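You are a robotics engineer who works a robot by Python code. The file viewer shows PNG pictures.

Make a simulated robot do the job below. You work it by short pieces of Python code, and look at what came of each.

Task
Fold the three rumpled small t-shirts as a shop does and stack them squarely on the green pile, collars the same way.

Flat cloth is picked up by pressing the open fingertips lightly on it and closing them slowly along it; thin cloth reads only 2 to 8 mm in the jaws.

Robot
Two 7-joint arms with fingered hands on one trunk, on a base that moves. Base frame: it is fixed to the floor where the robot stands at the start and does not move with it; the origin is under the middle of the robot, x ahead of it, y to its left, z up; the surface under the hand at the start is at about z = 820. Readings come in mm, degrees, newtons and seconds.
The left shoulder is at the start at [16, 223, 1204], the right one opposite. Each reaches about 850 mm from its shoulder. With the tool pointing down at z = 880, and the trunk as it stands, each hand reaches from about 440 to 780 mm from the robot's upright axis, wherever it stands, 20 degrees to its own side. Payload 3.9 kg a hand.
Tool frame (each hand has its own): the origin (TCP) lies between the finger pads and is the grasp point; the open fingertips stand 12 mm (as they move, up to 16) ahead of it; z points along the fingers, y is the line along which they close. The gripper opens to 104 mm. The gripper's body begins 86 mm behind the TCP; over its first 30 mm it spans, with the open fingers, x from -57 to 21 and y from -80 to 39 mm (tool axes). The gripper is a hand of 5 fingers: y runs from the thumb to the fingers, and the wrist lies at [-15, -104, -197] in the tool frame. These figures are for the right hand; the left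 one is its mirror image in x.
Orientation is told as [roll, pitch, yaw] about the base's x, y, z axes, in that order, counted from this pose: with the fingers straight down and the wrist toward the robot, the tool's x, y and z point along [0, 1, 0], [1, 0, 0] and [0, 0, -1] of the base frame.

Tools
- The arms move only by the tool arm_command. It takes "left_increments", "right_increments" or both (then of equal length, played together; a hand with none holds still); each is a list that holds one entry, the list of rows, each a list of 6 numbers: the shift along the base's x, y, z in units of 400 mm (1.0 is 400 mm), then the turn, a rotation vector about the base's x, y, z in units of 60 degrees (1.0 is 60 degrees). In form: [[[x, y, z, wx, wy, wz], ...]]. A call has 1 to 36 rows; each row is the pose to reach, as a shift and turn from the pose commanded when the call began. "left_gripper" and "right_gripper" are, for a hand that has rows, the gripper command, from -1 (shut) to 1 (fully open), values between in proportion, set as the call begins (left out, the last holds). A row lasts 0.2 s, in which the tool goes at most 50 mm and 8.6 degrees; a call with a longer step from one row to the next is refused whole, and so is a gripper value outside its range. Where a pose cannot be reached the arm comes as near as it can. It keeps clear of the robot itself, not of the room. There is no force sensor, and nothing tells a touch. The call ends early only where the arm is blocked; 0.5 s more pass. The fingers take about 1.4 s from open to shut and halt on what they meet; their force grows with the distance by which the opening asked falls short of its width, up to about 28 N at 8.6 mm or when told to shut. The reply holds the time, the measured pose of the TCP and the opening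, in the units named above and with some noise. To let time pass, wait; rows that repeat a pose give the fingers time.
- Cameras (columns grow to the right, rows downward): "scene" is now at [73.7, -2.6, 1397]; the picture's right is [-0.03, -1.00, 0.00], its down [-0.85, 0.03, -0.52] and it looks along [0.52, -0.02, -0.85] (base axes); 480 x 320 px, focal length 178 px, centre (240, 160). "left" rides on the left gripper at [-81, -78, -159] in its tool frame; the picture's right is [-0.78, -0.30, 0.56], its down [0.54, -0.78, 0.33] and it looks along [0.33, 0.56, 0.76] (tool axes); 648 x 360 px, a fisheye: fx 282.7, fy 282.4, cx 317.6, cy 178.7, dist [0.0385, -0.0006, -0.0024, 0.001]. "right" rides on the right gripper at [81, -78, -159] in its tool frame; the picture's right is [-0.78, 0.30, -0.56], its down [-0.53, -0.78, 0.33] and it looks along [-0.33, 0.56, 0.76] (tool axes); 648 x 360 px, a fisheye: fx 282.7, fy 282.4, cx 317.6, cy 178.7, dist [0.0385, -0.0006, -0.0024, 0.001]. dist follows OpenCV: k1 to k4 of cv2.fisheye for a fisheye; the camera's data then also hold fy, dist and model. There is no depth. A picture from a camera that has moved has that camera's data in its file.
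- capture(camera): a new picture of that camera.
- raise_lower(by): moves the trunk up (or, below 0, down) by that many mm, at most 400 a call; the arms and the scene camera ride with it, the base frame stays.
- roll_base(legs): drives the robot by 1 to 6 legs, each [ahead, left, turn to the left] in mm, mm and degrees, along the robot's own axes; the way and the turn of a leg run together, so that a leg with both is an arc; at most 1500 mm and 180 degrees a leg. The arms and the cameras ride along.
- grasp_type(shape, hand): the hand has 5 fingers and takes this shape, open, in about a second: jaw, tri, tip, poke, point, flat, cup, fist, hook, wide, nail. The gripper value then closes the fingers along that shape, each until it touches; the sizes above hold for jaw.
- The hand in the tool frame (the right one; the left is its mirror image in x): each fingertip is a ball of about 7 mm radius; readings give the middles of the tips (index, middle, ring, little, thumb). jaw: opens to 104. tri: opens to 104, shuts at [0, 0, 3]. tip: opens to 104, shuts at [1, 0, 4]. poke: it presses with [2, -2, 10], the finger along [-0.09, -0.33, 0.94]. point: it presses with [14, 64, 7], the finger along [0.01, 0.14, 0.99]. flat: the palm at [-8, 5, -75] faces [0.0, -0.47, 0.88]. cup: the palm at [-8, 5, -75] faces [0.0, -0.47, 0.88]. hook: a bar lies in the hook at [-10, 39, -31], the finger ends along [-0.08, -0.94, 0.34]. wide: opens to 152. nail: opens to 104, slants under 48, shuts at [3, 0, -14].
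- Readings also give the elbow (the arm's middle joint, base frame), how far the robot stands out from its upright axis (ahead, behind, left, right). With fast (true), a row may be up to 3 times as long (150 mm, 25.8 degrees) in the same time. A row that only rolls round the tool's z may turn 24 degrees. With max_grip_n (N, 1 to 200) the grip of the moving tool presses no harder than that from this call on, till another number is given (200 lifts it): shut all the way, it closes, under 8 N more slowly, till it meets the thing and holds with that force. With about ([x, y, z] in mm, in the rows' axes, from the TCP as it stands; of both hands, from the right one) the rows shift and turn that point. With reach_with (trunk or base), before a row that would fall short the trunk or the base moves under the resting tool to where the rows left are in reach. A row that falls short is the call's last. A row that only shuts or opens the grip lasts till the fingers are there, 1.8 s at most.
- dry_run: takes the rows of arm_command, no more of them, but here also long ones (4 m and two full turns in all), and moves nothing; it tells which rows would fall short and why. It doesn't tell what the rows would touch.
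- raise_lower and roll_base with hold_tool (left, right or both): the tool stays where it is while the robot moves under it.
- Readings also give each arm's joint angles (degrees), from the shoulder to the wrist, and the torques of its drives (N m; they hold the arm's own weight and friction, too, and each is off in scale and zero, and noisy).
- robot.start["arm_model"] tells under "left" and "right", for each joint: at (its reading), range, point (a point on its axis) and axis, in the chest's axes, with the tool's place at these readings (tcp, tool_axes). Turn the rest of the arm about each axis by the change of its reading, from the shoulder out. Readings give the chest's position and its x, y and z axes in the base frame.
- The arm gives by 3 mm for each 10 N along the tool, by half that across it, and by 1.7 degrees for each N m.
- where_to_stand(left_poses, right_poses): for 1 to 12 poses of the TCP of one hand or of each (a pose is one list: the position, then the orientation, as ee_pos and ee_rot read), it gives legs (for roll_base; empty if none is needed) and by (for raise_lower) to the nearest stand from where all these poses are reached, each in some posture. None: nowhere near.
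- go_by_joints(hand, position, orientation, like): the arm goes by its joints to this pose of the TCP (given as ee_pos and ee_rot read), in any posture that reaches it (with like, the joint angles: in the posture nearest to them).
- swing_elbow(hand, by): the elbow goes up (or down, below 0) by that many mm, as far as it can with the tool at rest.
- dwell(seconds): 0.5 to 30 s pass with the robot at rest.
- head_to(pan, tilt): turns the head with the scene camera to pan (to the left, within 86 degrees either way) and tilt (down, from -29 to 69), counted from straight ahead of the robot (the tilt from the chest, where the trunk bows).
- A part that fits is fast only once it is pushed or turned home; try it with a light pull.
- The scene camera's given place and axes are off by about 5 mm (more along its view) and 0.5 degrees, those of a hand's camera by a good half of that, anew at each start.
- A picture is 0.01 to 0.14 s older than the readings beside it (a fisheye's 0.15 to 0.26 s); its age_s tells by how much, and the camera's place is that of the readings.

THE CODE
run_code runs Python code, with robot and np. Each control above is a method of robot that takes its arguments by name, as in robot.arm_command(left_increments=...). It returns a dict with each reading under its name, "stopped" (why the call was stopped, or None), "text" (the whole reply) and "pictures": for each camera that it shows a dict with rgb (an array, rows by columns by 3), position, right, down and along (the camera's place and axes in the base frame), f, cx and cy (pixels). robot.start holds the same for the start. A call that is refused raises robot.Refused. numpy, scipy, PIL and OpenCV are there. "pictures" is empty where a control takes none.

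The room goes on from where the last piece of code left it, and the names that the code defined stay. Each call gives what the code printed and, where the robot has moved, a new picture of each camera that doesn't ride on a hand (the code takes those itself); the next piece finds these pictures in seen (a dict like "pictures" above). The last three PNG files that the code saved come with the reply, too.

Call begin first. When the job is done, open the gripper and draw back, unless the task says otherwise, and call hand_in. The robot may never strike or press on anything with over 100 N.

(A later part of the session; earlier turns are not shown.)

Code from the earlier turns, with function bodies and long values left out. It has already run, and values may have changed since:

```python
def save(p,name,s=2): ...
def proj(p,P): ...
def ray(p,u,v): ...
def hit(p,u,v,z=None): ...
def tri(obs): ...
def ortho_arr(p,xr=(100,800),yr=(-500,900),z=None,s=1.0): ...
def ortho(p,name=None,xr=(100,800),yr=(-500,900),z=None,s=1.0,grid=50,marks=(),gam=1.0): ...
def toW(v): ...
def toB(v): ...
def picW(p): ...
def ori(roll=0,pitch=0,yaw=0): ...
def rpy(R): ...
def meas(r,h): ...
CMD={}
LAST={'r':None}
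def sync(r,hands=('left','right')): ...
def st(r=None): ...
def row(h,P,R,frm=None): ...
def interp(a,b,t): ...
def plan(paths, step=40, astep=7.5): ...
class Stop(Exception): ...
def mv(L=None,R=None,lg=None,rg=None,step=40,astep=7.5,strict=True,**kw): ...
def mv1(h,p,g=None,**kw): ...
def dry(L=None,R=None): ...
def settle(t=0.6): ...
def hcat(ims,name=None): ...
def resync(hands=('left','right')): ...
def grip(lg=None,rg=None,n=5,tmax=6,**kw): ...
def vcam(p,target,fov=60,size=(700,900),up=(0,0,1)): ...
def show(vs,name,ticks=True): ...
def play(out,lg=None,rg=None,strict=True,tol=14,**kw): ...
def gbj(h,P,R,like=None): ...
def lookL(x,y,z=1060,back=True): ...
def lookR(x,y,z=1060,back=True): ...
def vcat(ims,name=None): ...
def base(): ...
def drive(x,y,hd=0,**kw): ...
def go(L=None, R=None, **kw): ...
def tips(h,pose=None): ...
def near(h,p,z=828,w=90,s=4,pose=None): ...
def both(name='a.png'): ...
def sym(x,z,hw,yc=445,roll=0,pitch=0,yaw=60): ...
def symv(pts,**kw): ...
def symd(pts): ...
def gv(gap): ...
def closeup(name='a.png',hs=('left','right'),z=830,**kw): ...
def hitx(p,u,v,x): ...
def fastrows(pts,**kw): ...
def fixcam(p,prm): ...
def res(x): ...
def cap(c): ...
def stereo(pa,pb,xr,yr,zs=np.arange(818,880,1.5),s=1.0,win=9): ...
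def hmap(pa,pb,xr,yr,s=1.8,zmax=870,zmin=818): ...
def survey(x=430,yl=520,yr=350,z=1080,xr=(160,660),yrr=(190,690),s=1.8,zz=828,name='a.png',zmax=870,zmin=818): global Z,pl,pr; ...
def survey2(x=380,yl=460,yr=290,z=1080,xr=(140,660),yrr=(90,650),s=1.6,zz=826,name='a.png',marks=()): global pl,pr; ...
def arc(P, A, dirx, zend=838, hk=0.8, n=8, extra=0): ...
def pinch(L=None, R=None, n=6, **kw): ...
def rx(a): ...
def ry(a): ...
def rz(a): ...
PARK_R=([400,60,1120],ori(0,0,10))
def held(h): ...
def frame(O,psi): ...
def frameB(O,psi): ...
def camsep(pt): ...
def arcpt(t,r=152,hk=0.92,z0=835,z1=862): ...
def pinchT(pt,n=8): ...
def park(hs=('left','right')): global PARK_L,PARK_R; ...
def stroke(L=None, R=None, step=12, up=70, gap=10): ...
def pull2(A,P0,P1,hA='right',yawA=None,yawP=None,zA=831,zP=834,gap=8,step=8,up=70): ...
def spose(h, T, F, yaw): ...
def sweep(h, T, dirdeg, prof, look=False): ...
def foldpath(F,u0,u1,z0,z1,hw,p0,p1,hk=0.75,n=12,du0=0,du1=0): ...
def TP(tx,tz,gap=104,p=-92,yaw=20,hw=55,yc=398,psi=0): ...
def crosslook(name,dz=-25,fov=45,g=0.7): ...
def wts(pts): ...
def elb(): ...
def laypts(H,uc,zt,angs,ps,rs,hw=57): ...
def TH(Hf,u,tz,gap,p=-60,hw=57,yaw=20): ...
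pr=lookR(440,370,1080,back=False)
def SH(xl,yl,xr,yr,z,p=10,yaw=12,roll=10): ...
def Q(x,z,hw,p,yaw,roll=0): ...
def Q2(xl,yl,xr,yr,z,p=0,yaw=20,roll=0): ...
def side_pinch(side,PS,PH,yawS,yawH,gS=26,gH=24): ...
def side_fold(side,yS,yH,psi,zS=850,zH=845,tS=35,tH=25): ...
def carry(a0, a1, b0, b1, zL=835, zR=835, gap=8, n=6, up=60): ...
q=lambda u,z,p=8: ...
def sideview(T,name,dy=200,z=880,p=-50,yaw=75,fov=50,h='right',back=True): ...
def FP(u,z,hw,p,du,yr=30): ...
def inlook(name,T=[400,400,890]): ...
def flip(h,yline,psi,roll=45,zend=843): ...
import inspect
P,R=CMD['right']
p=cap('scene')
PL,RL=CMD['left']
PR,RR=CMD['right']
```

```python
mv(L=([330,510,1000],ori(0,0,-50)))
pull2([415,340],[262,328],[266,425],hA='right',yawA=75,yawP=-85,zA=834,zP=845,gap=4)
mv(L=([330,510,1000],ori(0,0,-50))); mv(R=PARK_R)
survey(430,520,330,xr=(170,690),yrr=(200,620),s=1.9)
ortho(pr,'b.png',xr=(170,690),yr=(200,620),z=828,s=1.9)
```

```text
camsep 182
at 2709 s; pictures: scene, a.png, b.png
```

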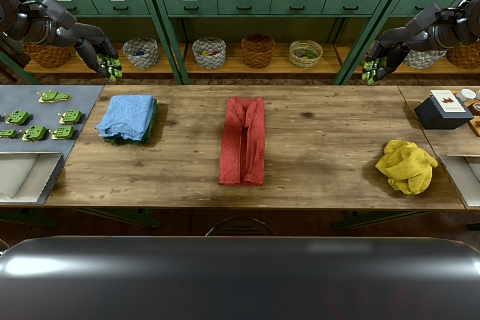

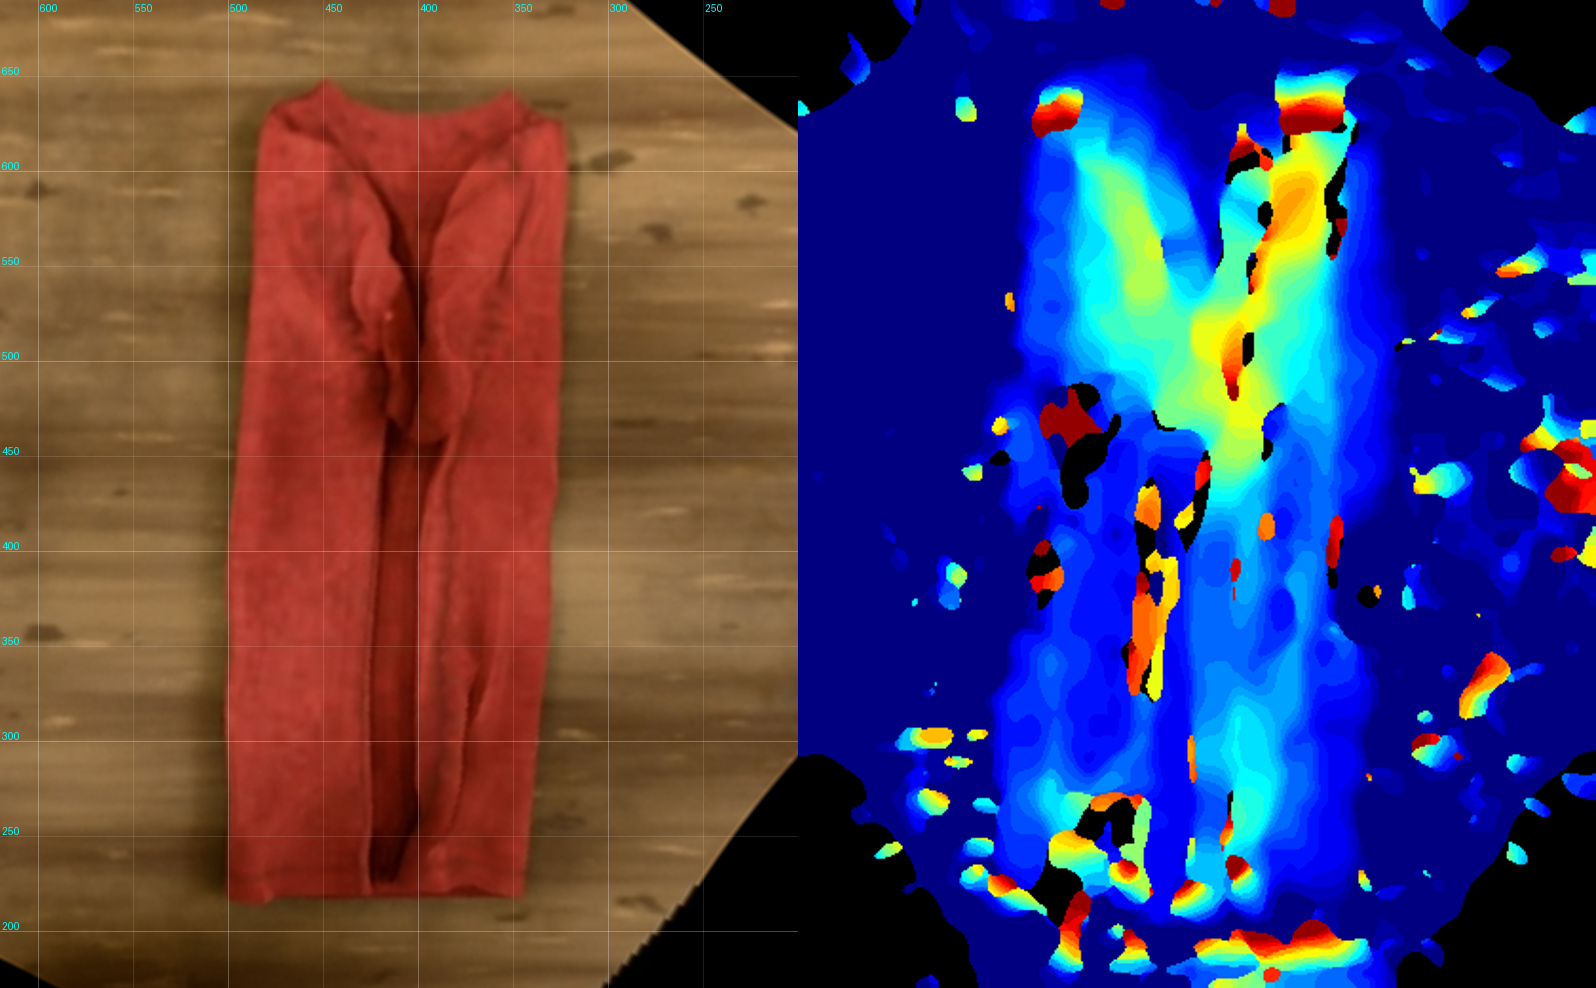

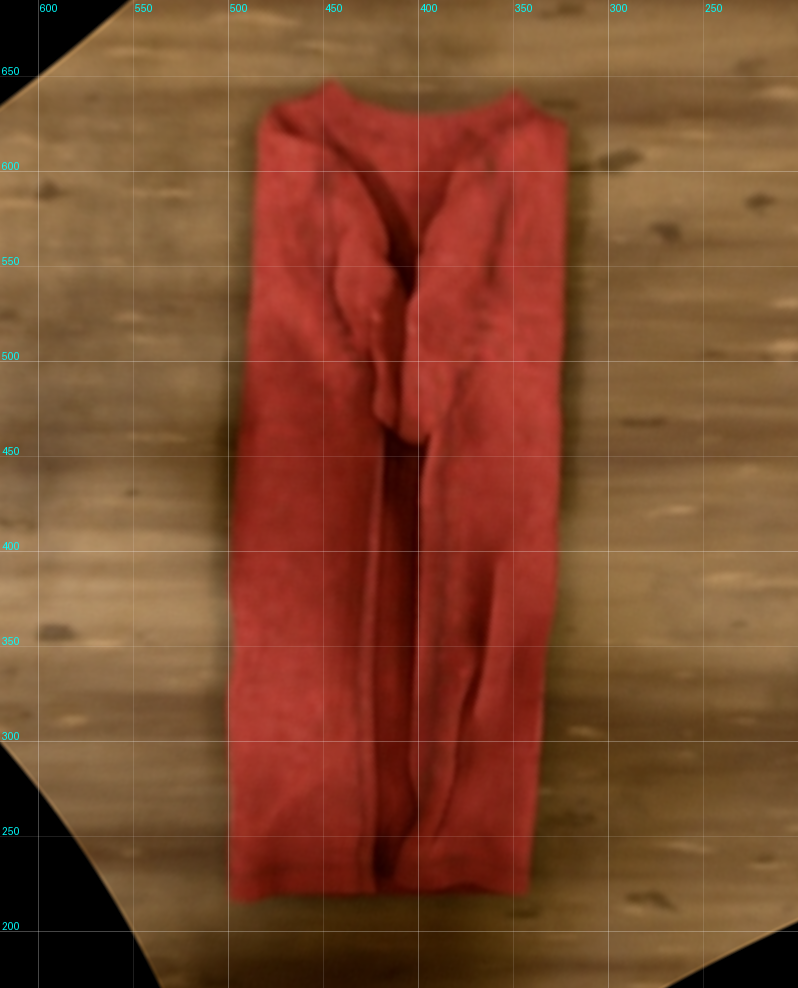

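```python
mv(L=([330,510,1000],ori(0,0,-50)))
pull2([400,350],[236,386],[235,366],hA='right',yawA=75,yawP=-85,zA=835,zP=840,gap=4)
mv(L=([330,510,1000],ori(0,0,-50))); mv(R=PARK_R)
survey2(430,520,330,xr=(170,690),yrr=(250,570),s=2,zz=828)
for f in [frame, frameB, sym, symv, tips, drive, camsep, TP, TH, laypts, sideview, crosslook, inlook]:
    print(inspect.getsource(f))
```

```text
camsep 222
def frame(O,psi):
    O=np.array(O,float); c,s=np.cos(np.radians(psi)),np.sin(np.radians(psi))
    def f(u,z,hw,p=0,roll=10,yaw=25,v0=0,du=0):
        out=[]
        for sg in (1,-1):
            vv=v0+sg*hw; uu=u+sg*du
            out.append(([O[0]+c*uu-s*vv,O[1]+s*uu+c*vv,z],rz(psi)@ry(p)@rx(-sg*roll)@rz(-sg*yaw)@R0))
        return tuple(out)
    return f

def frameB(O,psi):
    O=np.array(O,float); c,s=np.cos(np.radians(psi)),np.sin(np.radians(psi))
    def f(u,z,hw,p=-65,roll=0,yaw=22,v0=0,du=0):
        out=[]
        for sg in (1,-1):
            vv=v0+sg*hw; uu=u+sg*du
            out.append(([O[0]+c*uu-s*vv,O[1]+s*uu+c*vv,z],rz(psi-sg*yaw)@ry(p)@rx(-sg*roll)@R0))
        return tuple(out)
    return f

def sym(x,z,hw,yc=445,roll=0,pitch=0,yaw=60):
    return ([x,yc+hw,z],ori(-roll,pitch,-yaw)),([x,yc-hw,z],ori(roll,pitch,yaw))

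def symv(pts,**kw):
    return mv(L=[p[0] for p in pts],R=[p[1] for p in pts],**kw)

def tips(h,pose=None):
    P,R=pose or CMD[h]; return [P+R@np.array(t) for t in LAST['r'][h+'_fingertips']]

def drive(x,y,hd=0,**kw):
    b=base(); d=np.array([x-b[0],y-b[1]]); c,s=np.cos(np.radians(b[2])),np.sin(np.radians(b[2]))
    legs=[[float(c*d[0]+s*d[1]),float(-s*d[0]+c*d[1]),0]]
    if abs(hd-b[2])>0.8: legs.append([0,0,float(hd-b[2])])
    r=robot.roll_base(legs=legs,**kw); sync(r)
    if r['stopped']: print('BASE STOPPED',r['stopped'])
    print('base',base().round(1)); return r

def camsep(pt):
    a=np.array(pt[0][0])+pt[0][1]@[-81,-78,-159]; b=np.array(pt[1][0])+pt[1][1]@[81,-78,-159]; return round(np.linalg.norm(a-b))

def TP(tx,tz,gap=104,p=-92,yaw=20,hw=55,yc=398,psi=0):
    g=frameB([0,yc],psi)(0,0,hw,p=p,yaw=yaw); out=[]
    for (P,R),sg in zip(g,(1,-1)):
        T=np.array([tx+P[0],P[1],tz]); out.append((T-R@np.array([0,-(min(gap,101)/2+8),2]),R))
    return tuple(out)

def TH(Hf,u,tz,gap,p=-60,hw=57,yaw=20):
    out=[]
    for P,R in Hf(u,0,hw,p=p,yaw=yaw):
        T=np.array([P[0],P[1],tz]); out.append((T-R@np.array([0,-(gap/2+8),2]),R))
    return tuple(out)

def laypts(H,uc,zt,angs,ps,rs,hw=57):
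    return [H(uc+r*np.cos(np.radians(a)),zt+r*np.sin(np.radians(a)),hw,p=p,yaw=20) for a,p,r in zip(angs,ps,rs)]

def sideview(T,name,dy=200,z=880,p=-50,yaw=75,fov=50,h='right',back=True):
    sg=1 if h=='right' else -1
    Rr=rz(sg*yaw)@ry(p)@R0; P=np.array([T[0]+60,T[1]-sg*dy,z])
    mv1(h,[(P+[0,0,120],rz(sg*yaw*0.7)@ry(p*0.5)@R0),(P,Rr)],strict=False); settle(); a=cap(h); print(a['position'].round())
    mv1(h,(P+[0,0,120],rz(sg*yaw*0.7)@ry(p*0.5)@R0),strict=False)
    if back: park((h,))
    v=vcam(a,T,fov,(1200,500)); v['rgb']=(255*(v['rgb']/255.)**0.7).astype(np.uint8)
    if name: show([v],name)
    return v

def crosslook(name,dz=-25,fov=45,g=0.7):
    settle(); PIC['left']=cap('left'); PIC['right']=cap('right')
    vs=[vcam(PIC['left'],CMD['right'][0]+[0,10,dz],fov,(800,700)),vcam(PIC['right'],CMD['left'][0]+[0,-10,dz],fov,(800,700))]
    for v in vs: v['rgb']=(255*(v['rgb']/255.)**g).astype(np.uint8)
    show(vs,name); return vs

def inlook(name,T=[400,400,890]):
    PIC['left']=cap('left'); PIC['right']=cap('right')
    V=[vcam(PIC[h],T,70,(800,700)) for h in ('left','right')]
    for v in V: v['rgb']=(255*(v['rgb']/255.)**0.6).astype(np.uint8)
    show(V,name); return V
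at 2735 s; pictures: scene, a.png
```

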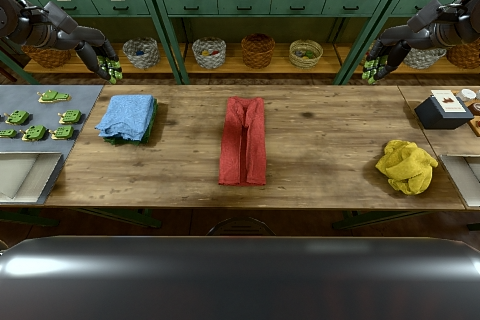

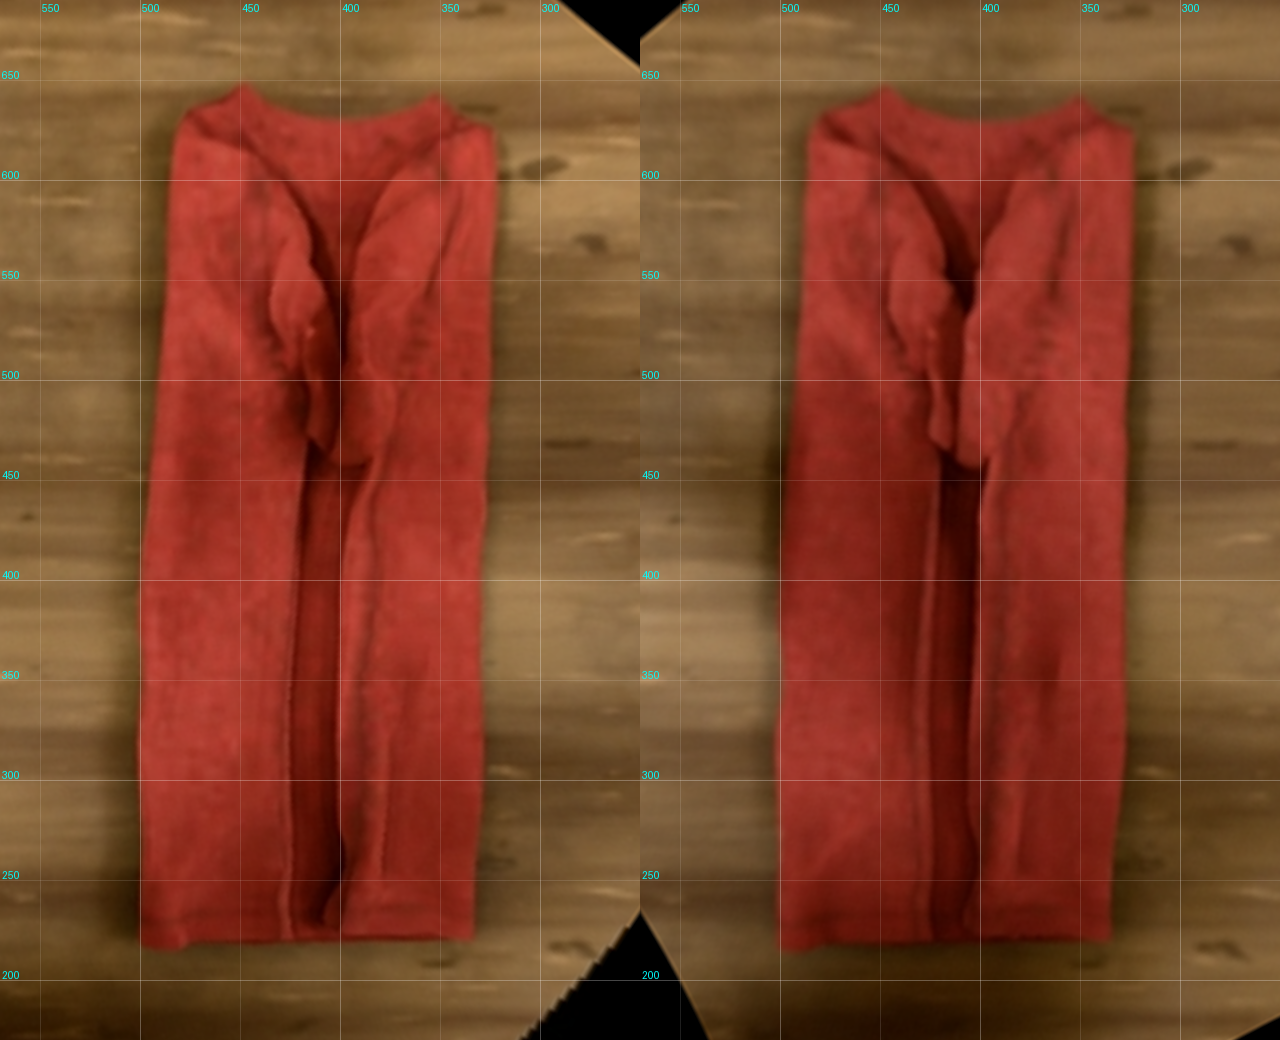

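```python
F=frame([645,401],-2.6)
drive(-42,410)
t=F(-28,834,61,p=10,yaw=22); print('camsep',camsep(t))
print(dry(*t)['text'][:200])
symv([F(-60,960,90,p=10,yaw=22)],lg=gv(38),rg=gv(38))
go(*F(-28,875,61,p=10,yaw=22))
symv([F(-28,834,61,p=10,yaw=22)],step=12); settle(0.5)
closeup('a.png',z=828,w=100,s=4); st()
```

```text
base [-4.040e+01  4.053e+02  3.000e-01]
camsep 87
every row is in reach
left fingertips at the last pose, as now bent (base frame): [[589.0, 499.0, 831.0], [594.0, 514.0, 827.0], [600.0, 530.0, 828.0], [610.0, 546.0, 835.0], [573.0, 511.0, 833.0]]
ri
NOTE ['left hand out of reach, approached as far as the arm can: row 4 (row 4: the arm is stretched; short by 7.0 mm and 0.0 degrees)']
left [622.5 465.9 839.5] [-12.9   5.2 -24. ] gap 36.4 err [2.7 2.7 5.5] q [71.8, -2.4, -81.3, 9.9, 100.6, -45.5, -19.1] elb [ 280.  598. 1132.]
right [613.2 341.1 836.8] [12.6  5.  19.2] gap 35.6 err [-1.1 -0.3  2.8] q [65.9, 9.2, -69.9, 35.3, 73.0, -46.0, 5.4] elb [ 273.  149. 1100.]
base [-40. 405.] 0.3 chest [ -67.  406. 1231.] t 2744.9 stopped None
at 2745 s; pictures: scene, a.png
```

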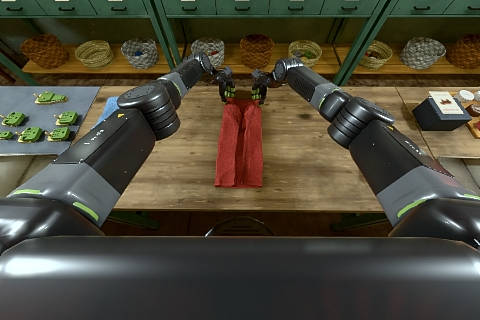

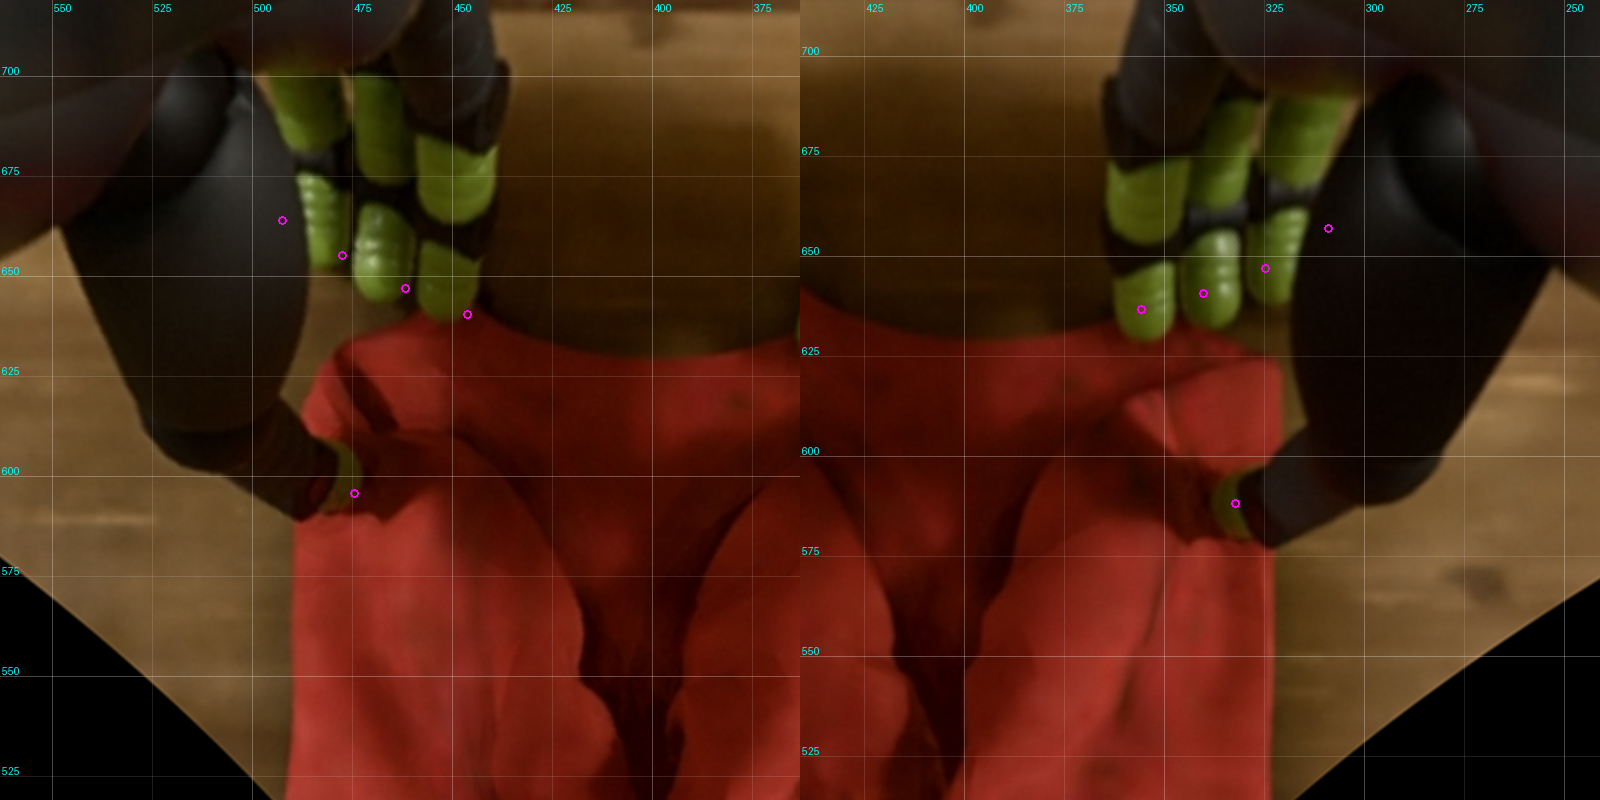

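```python
resync(['left','right'])
symv([F(-34,875,61,p=7,yaw=22)],step=15)
drive(-31,410)
go(*F(-29,865,61,p=7,yaw=22))
symv([F(-29,833,61,p=7,yaw=22)],step=12); settle(0.5)
closeup('a.png',z=828,w=100,s=4); st(); print(np.round(tips('left',meas(LAST['r'],'left'))),np.round(tips('right',meas(LAST['r'],'right'))))
```

```text
base [-32.2 411.6   0.6]
left [620.  464.2 835.6] [-11.8   2.7 -23.9] gap 37.5 err [1.2 0.9 2.6] q [70.3, 9.3, -87.0, 35.8, 90.3, -39.0, 0.5] elb [ 288.  670. 1121.]
right [613.6 343.  835.3] [11.5  2.8 19. ] gap 38.4 err [0.4 1.7 2.3] q [63.6, 14.0, -70.7, 45.8, 67.0, -44.4, 13.1] elb [ 273.  130. 1092.]
base [-32. 412.] 0.6 chest [ -58.  410. 1232.] t 2752.6 stopped None
[[641. 447. 832.]
 [648. 463. 828.]
 [656. 479. 829.]
 [664. 494. 837.]
 [594. 475. 834.]] [[636. 357. 830.]
 [641. 342. 828.]
 [648. 326. 827.]
 [656. 310. 837.]
 [588. 334. 835.]]
at 2753 s; pictures: scene, a.png
```

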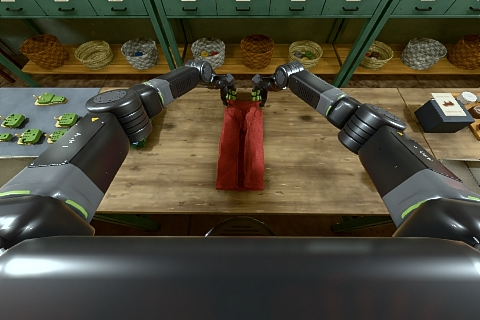

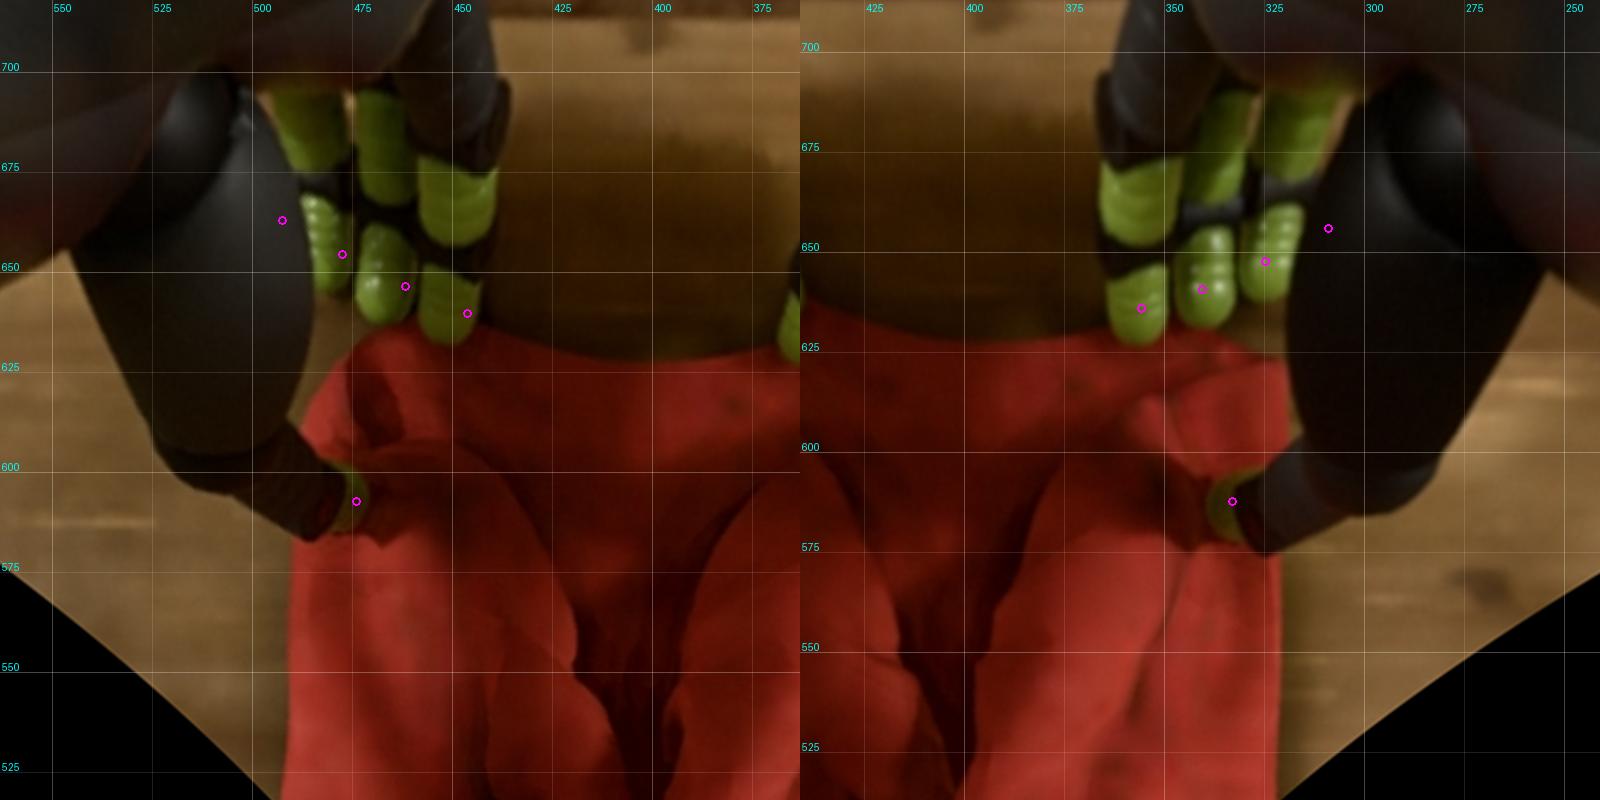

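```python
pinchT(F(-37,831.5,62,p=4,yaw=22),n=5)
print(held('left'),held('right'))
symv([F(-39,850,62,p=2,yaw=22),F(-46,880,62,p=-2,yaw=22)],step=10); settle(0.5)
print(held('left'),held('right'))
closeup('a.png',z=860,w=120,s=3.4); crosslook('b.png')
```

```text
gaps 0.0 0.2 t 2755.5
6.5 13.7
7.9 13.4
at 2760 s; pictures: scene, a.png, b.png
```

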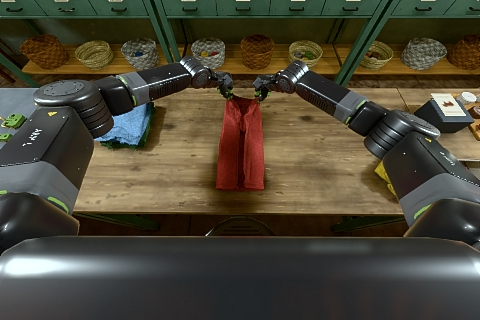

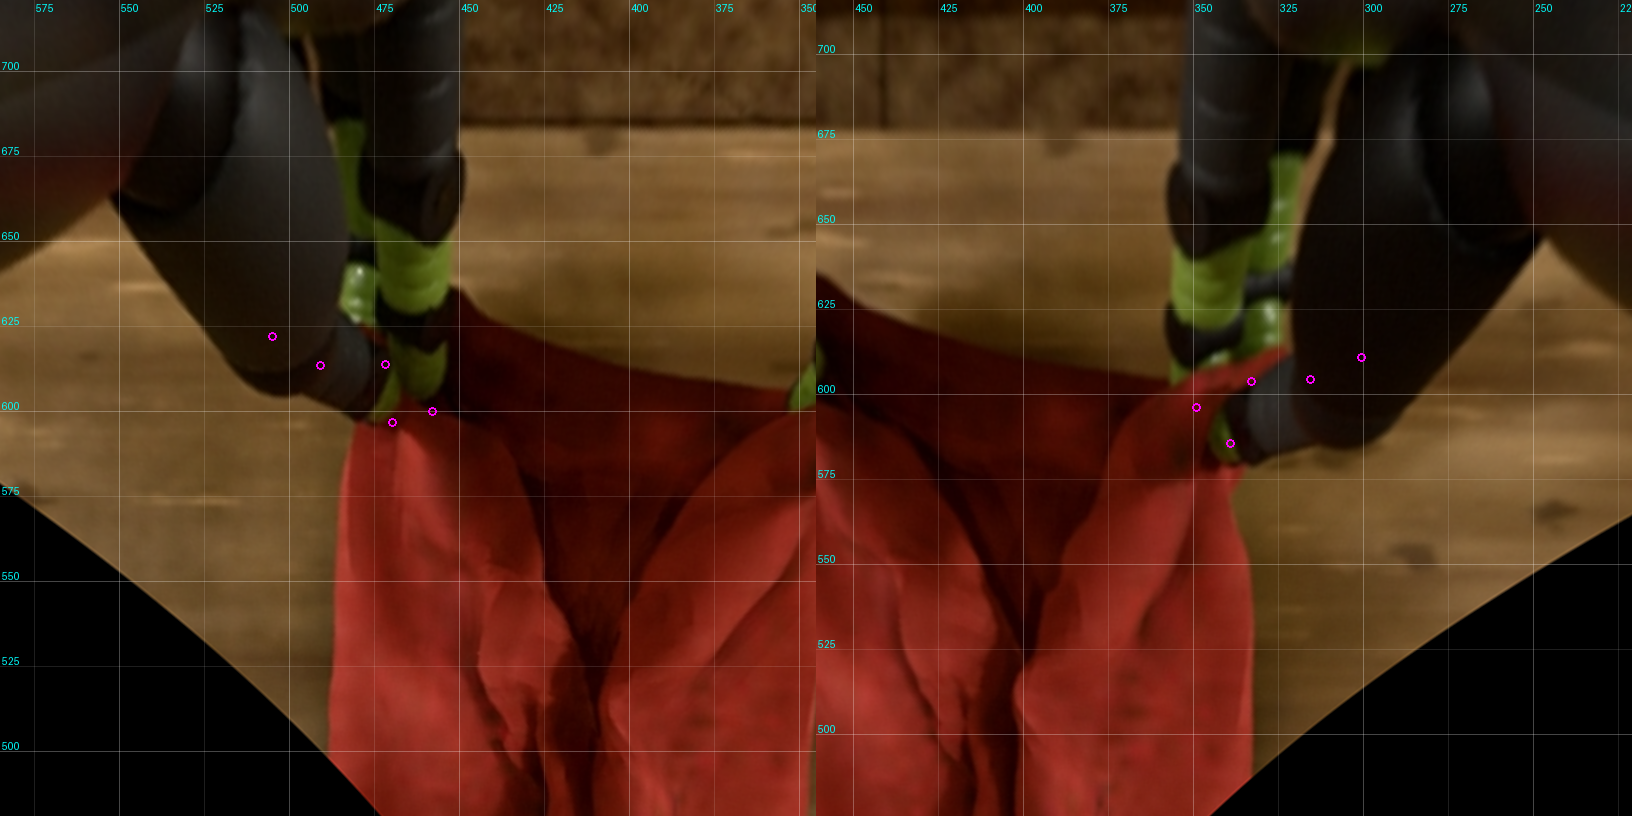

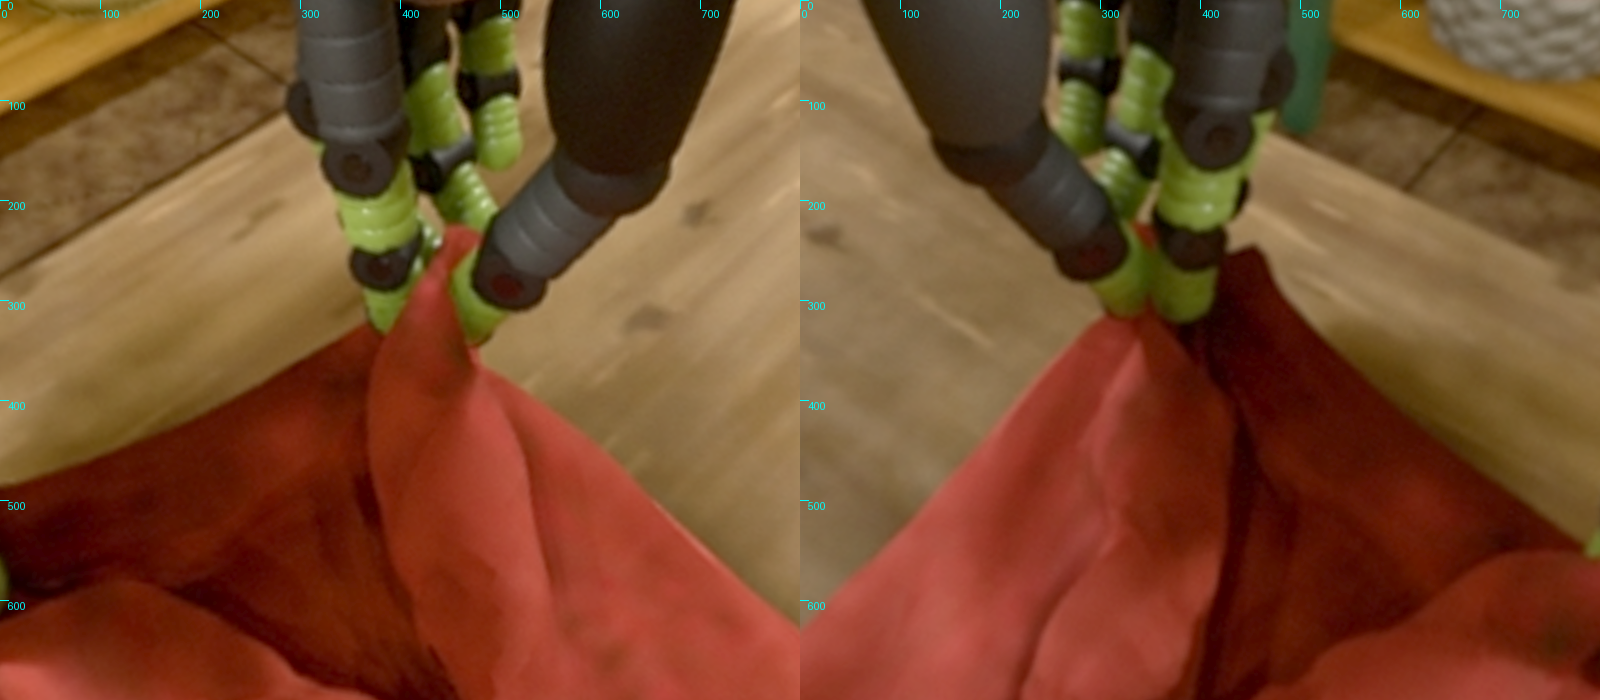

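```python
symv([F(-39,850,62,p=2,yaw=22),F(-32,838,62,p=4,yaw=22)],step=10)
mv(L=F(-29,835,61,p=6,yaw=22)[0],lg=gv(38),step=5); grip(gv(38),None)
mv(L=F(-29,870,61,p=6,yaw=22,roll=5)[0],step=10); settle(0.5)
closeup('a.png',z=828,w=100,s=4); print(camsep((CMD['left'],CMD['right'])))
```

```text
gaps 27.7 0.2 t 2765.0
81
at 2767 s; pictures: scene, a.png
```

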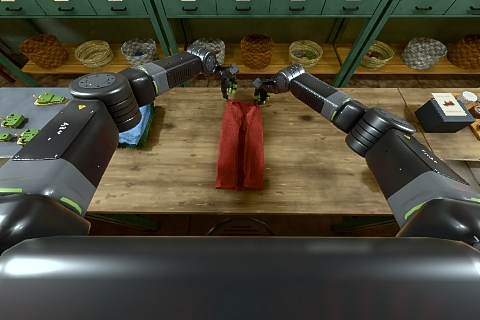

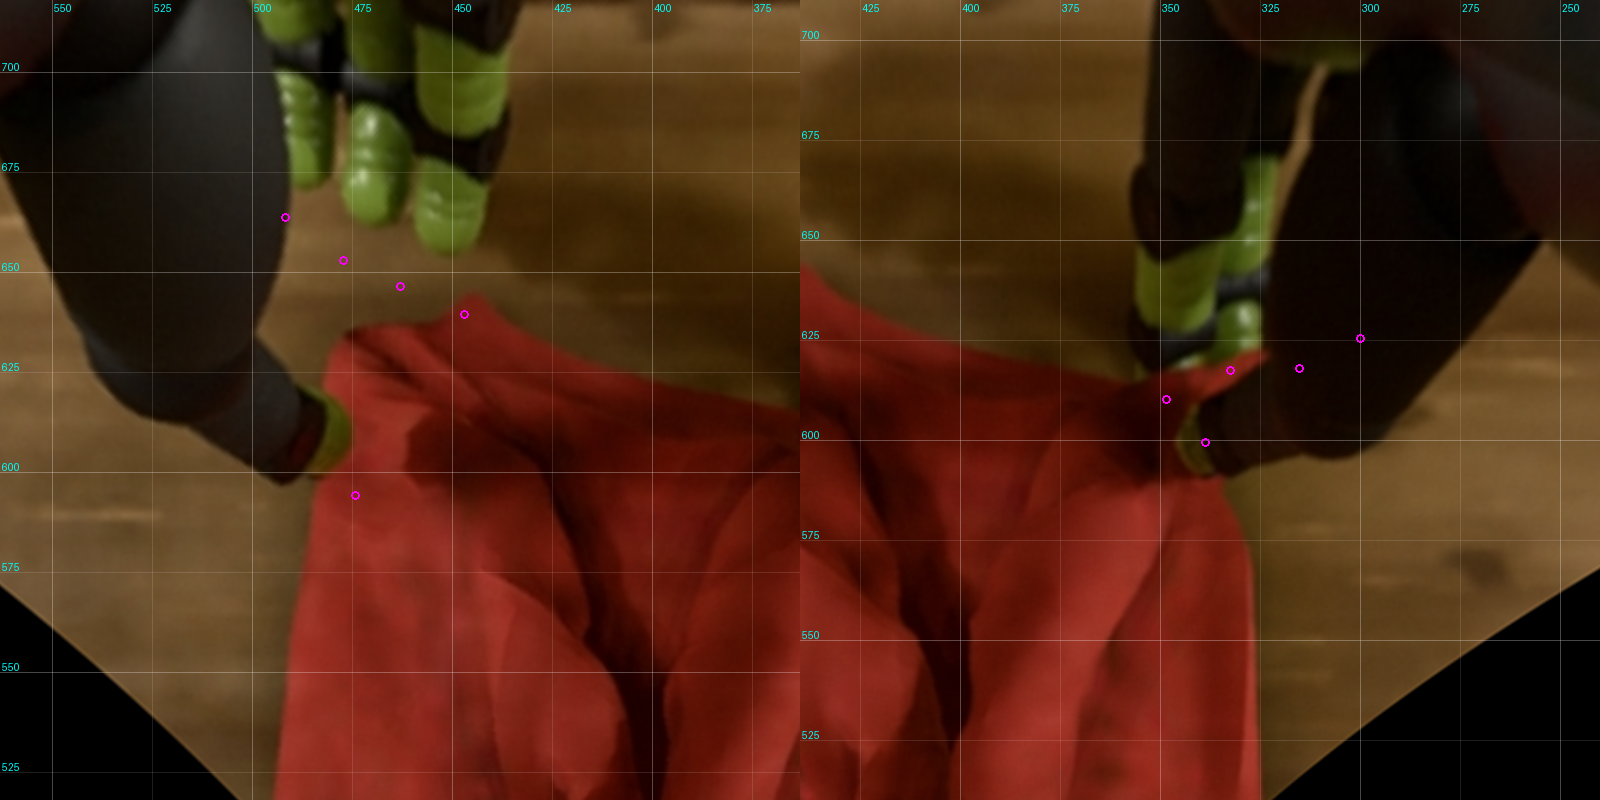

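```python
t=F(-31,832,59.5,p=5,yaw=22,roll=4)[0]; print(camsep((t,CMD['right'])))
go(L=F(-31,858,59.5,p=5,yaw=22,roll=4)[0])
mv(L=t,step=10); settle(0.5)
print(np.round(tips('left',meas(LAST['r'],'left'))))
pinchT((F(-39,830.5,61,p=3,yaw=22,roll=4)[0],None),n=5)
print(held('left'),held('right'))
symv([(F(-40,850,61,p=2,yaw=22,roll=7)[0],F(-39,850,62,p=2,yaw=22)[1]),F(-46,880,62,p=-2,yaw=22)],step=10); settle(0.5)
print(held('left'),held('right'))
closeup('a.png',z=860,w=120,s=3.4); crosslook('b.png')
```

```text
70
[[640. 445. 829.]
 [647. 461. 828.]
 [653. 475. 831.]
 [664. 490. 841.]
 [594. 472. 833.]]
gaps 0.0 0.2 t 2773.2
14.9 13.4
14.9 13.4
at 2777 s; pictures: scene, a.png, b.png
```

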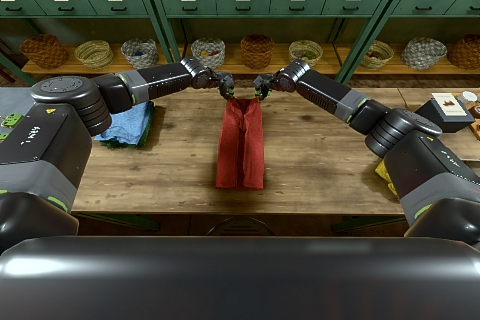

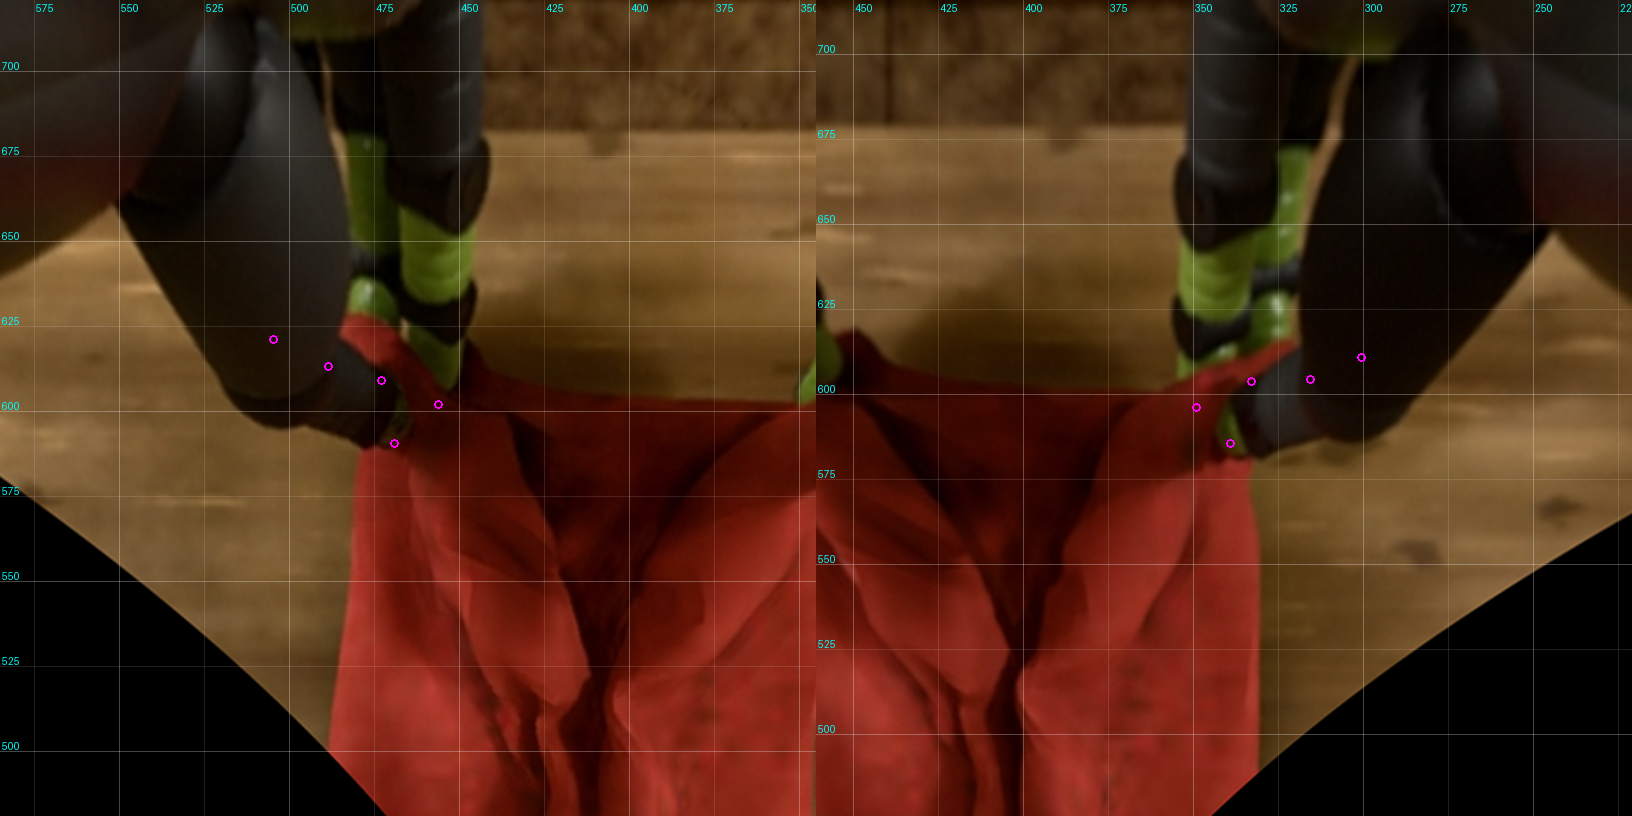

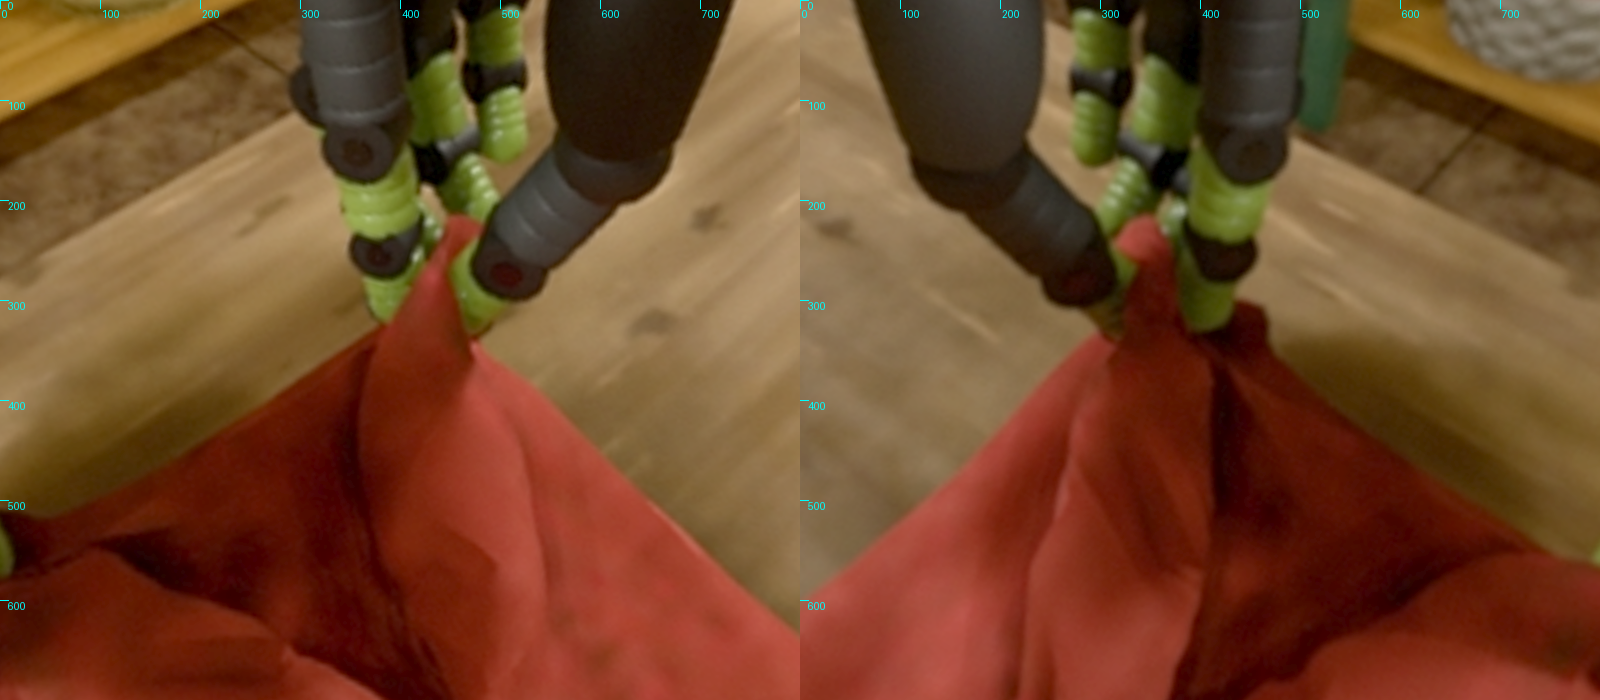

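```python
symv([F(-60,910,62,p=-6,yaw=22),F(-85,945,62,p=-10,yaw=22),F(-120,972,62,p=-15,yaw=22),F(-165,988,62,p=-20,yaw=22)],step=16)
print(held('left'),held('right'))
drive(-135,416)
print(CMD['left'][0].round(),CMD['right'][0].round())
pts=[F(-275,985,62,p=-26,yaw=22),F(-310,968,62,p=-32,yaw=22),F(-345,940,62,p=-38,yaw=22),F(-370,910,62,p=-42,yaw=22)]
print(dry([p[0] for p in pts],[p[1] for p in pts])['text'][:60],camsep(pts[-1]))
symv(pts,step=16); settle(0.5)
print(held('left'),held('right'))
closeup('a.png',z=830,w=160,s=2.6); inlook('b.png',T=[330,412,860])
```

```text
13.9 11.5
base [-1.403e+02  4.159e+02  2.000e-01]
[377. 475. 989.] [370. 353. 989.]
every row is in reach
left fingertips at the last pose, as n 89
13.6 11.5
at 2786 s; pictures: scene, a.png, b.png
```

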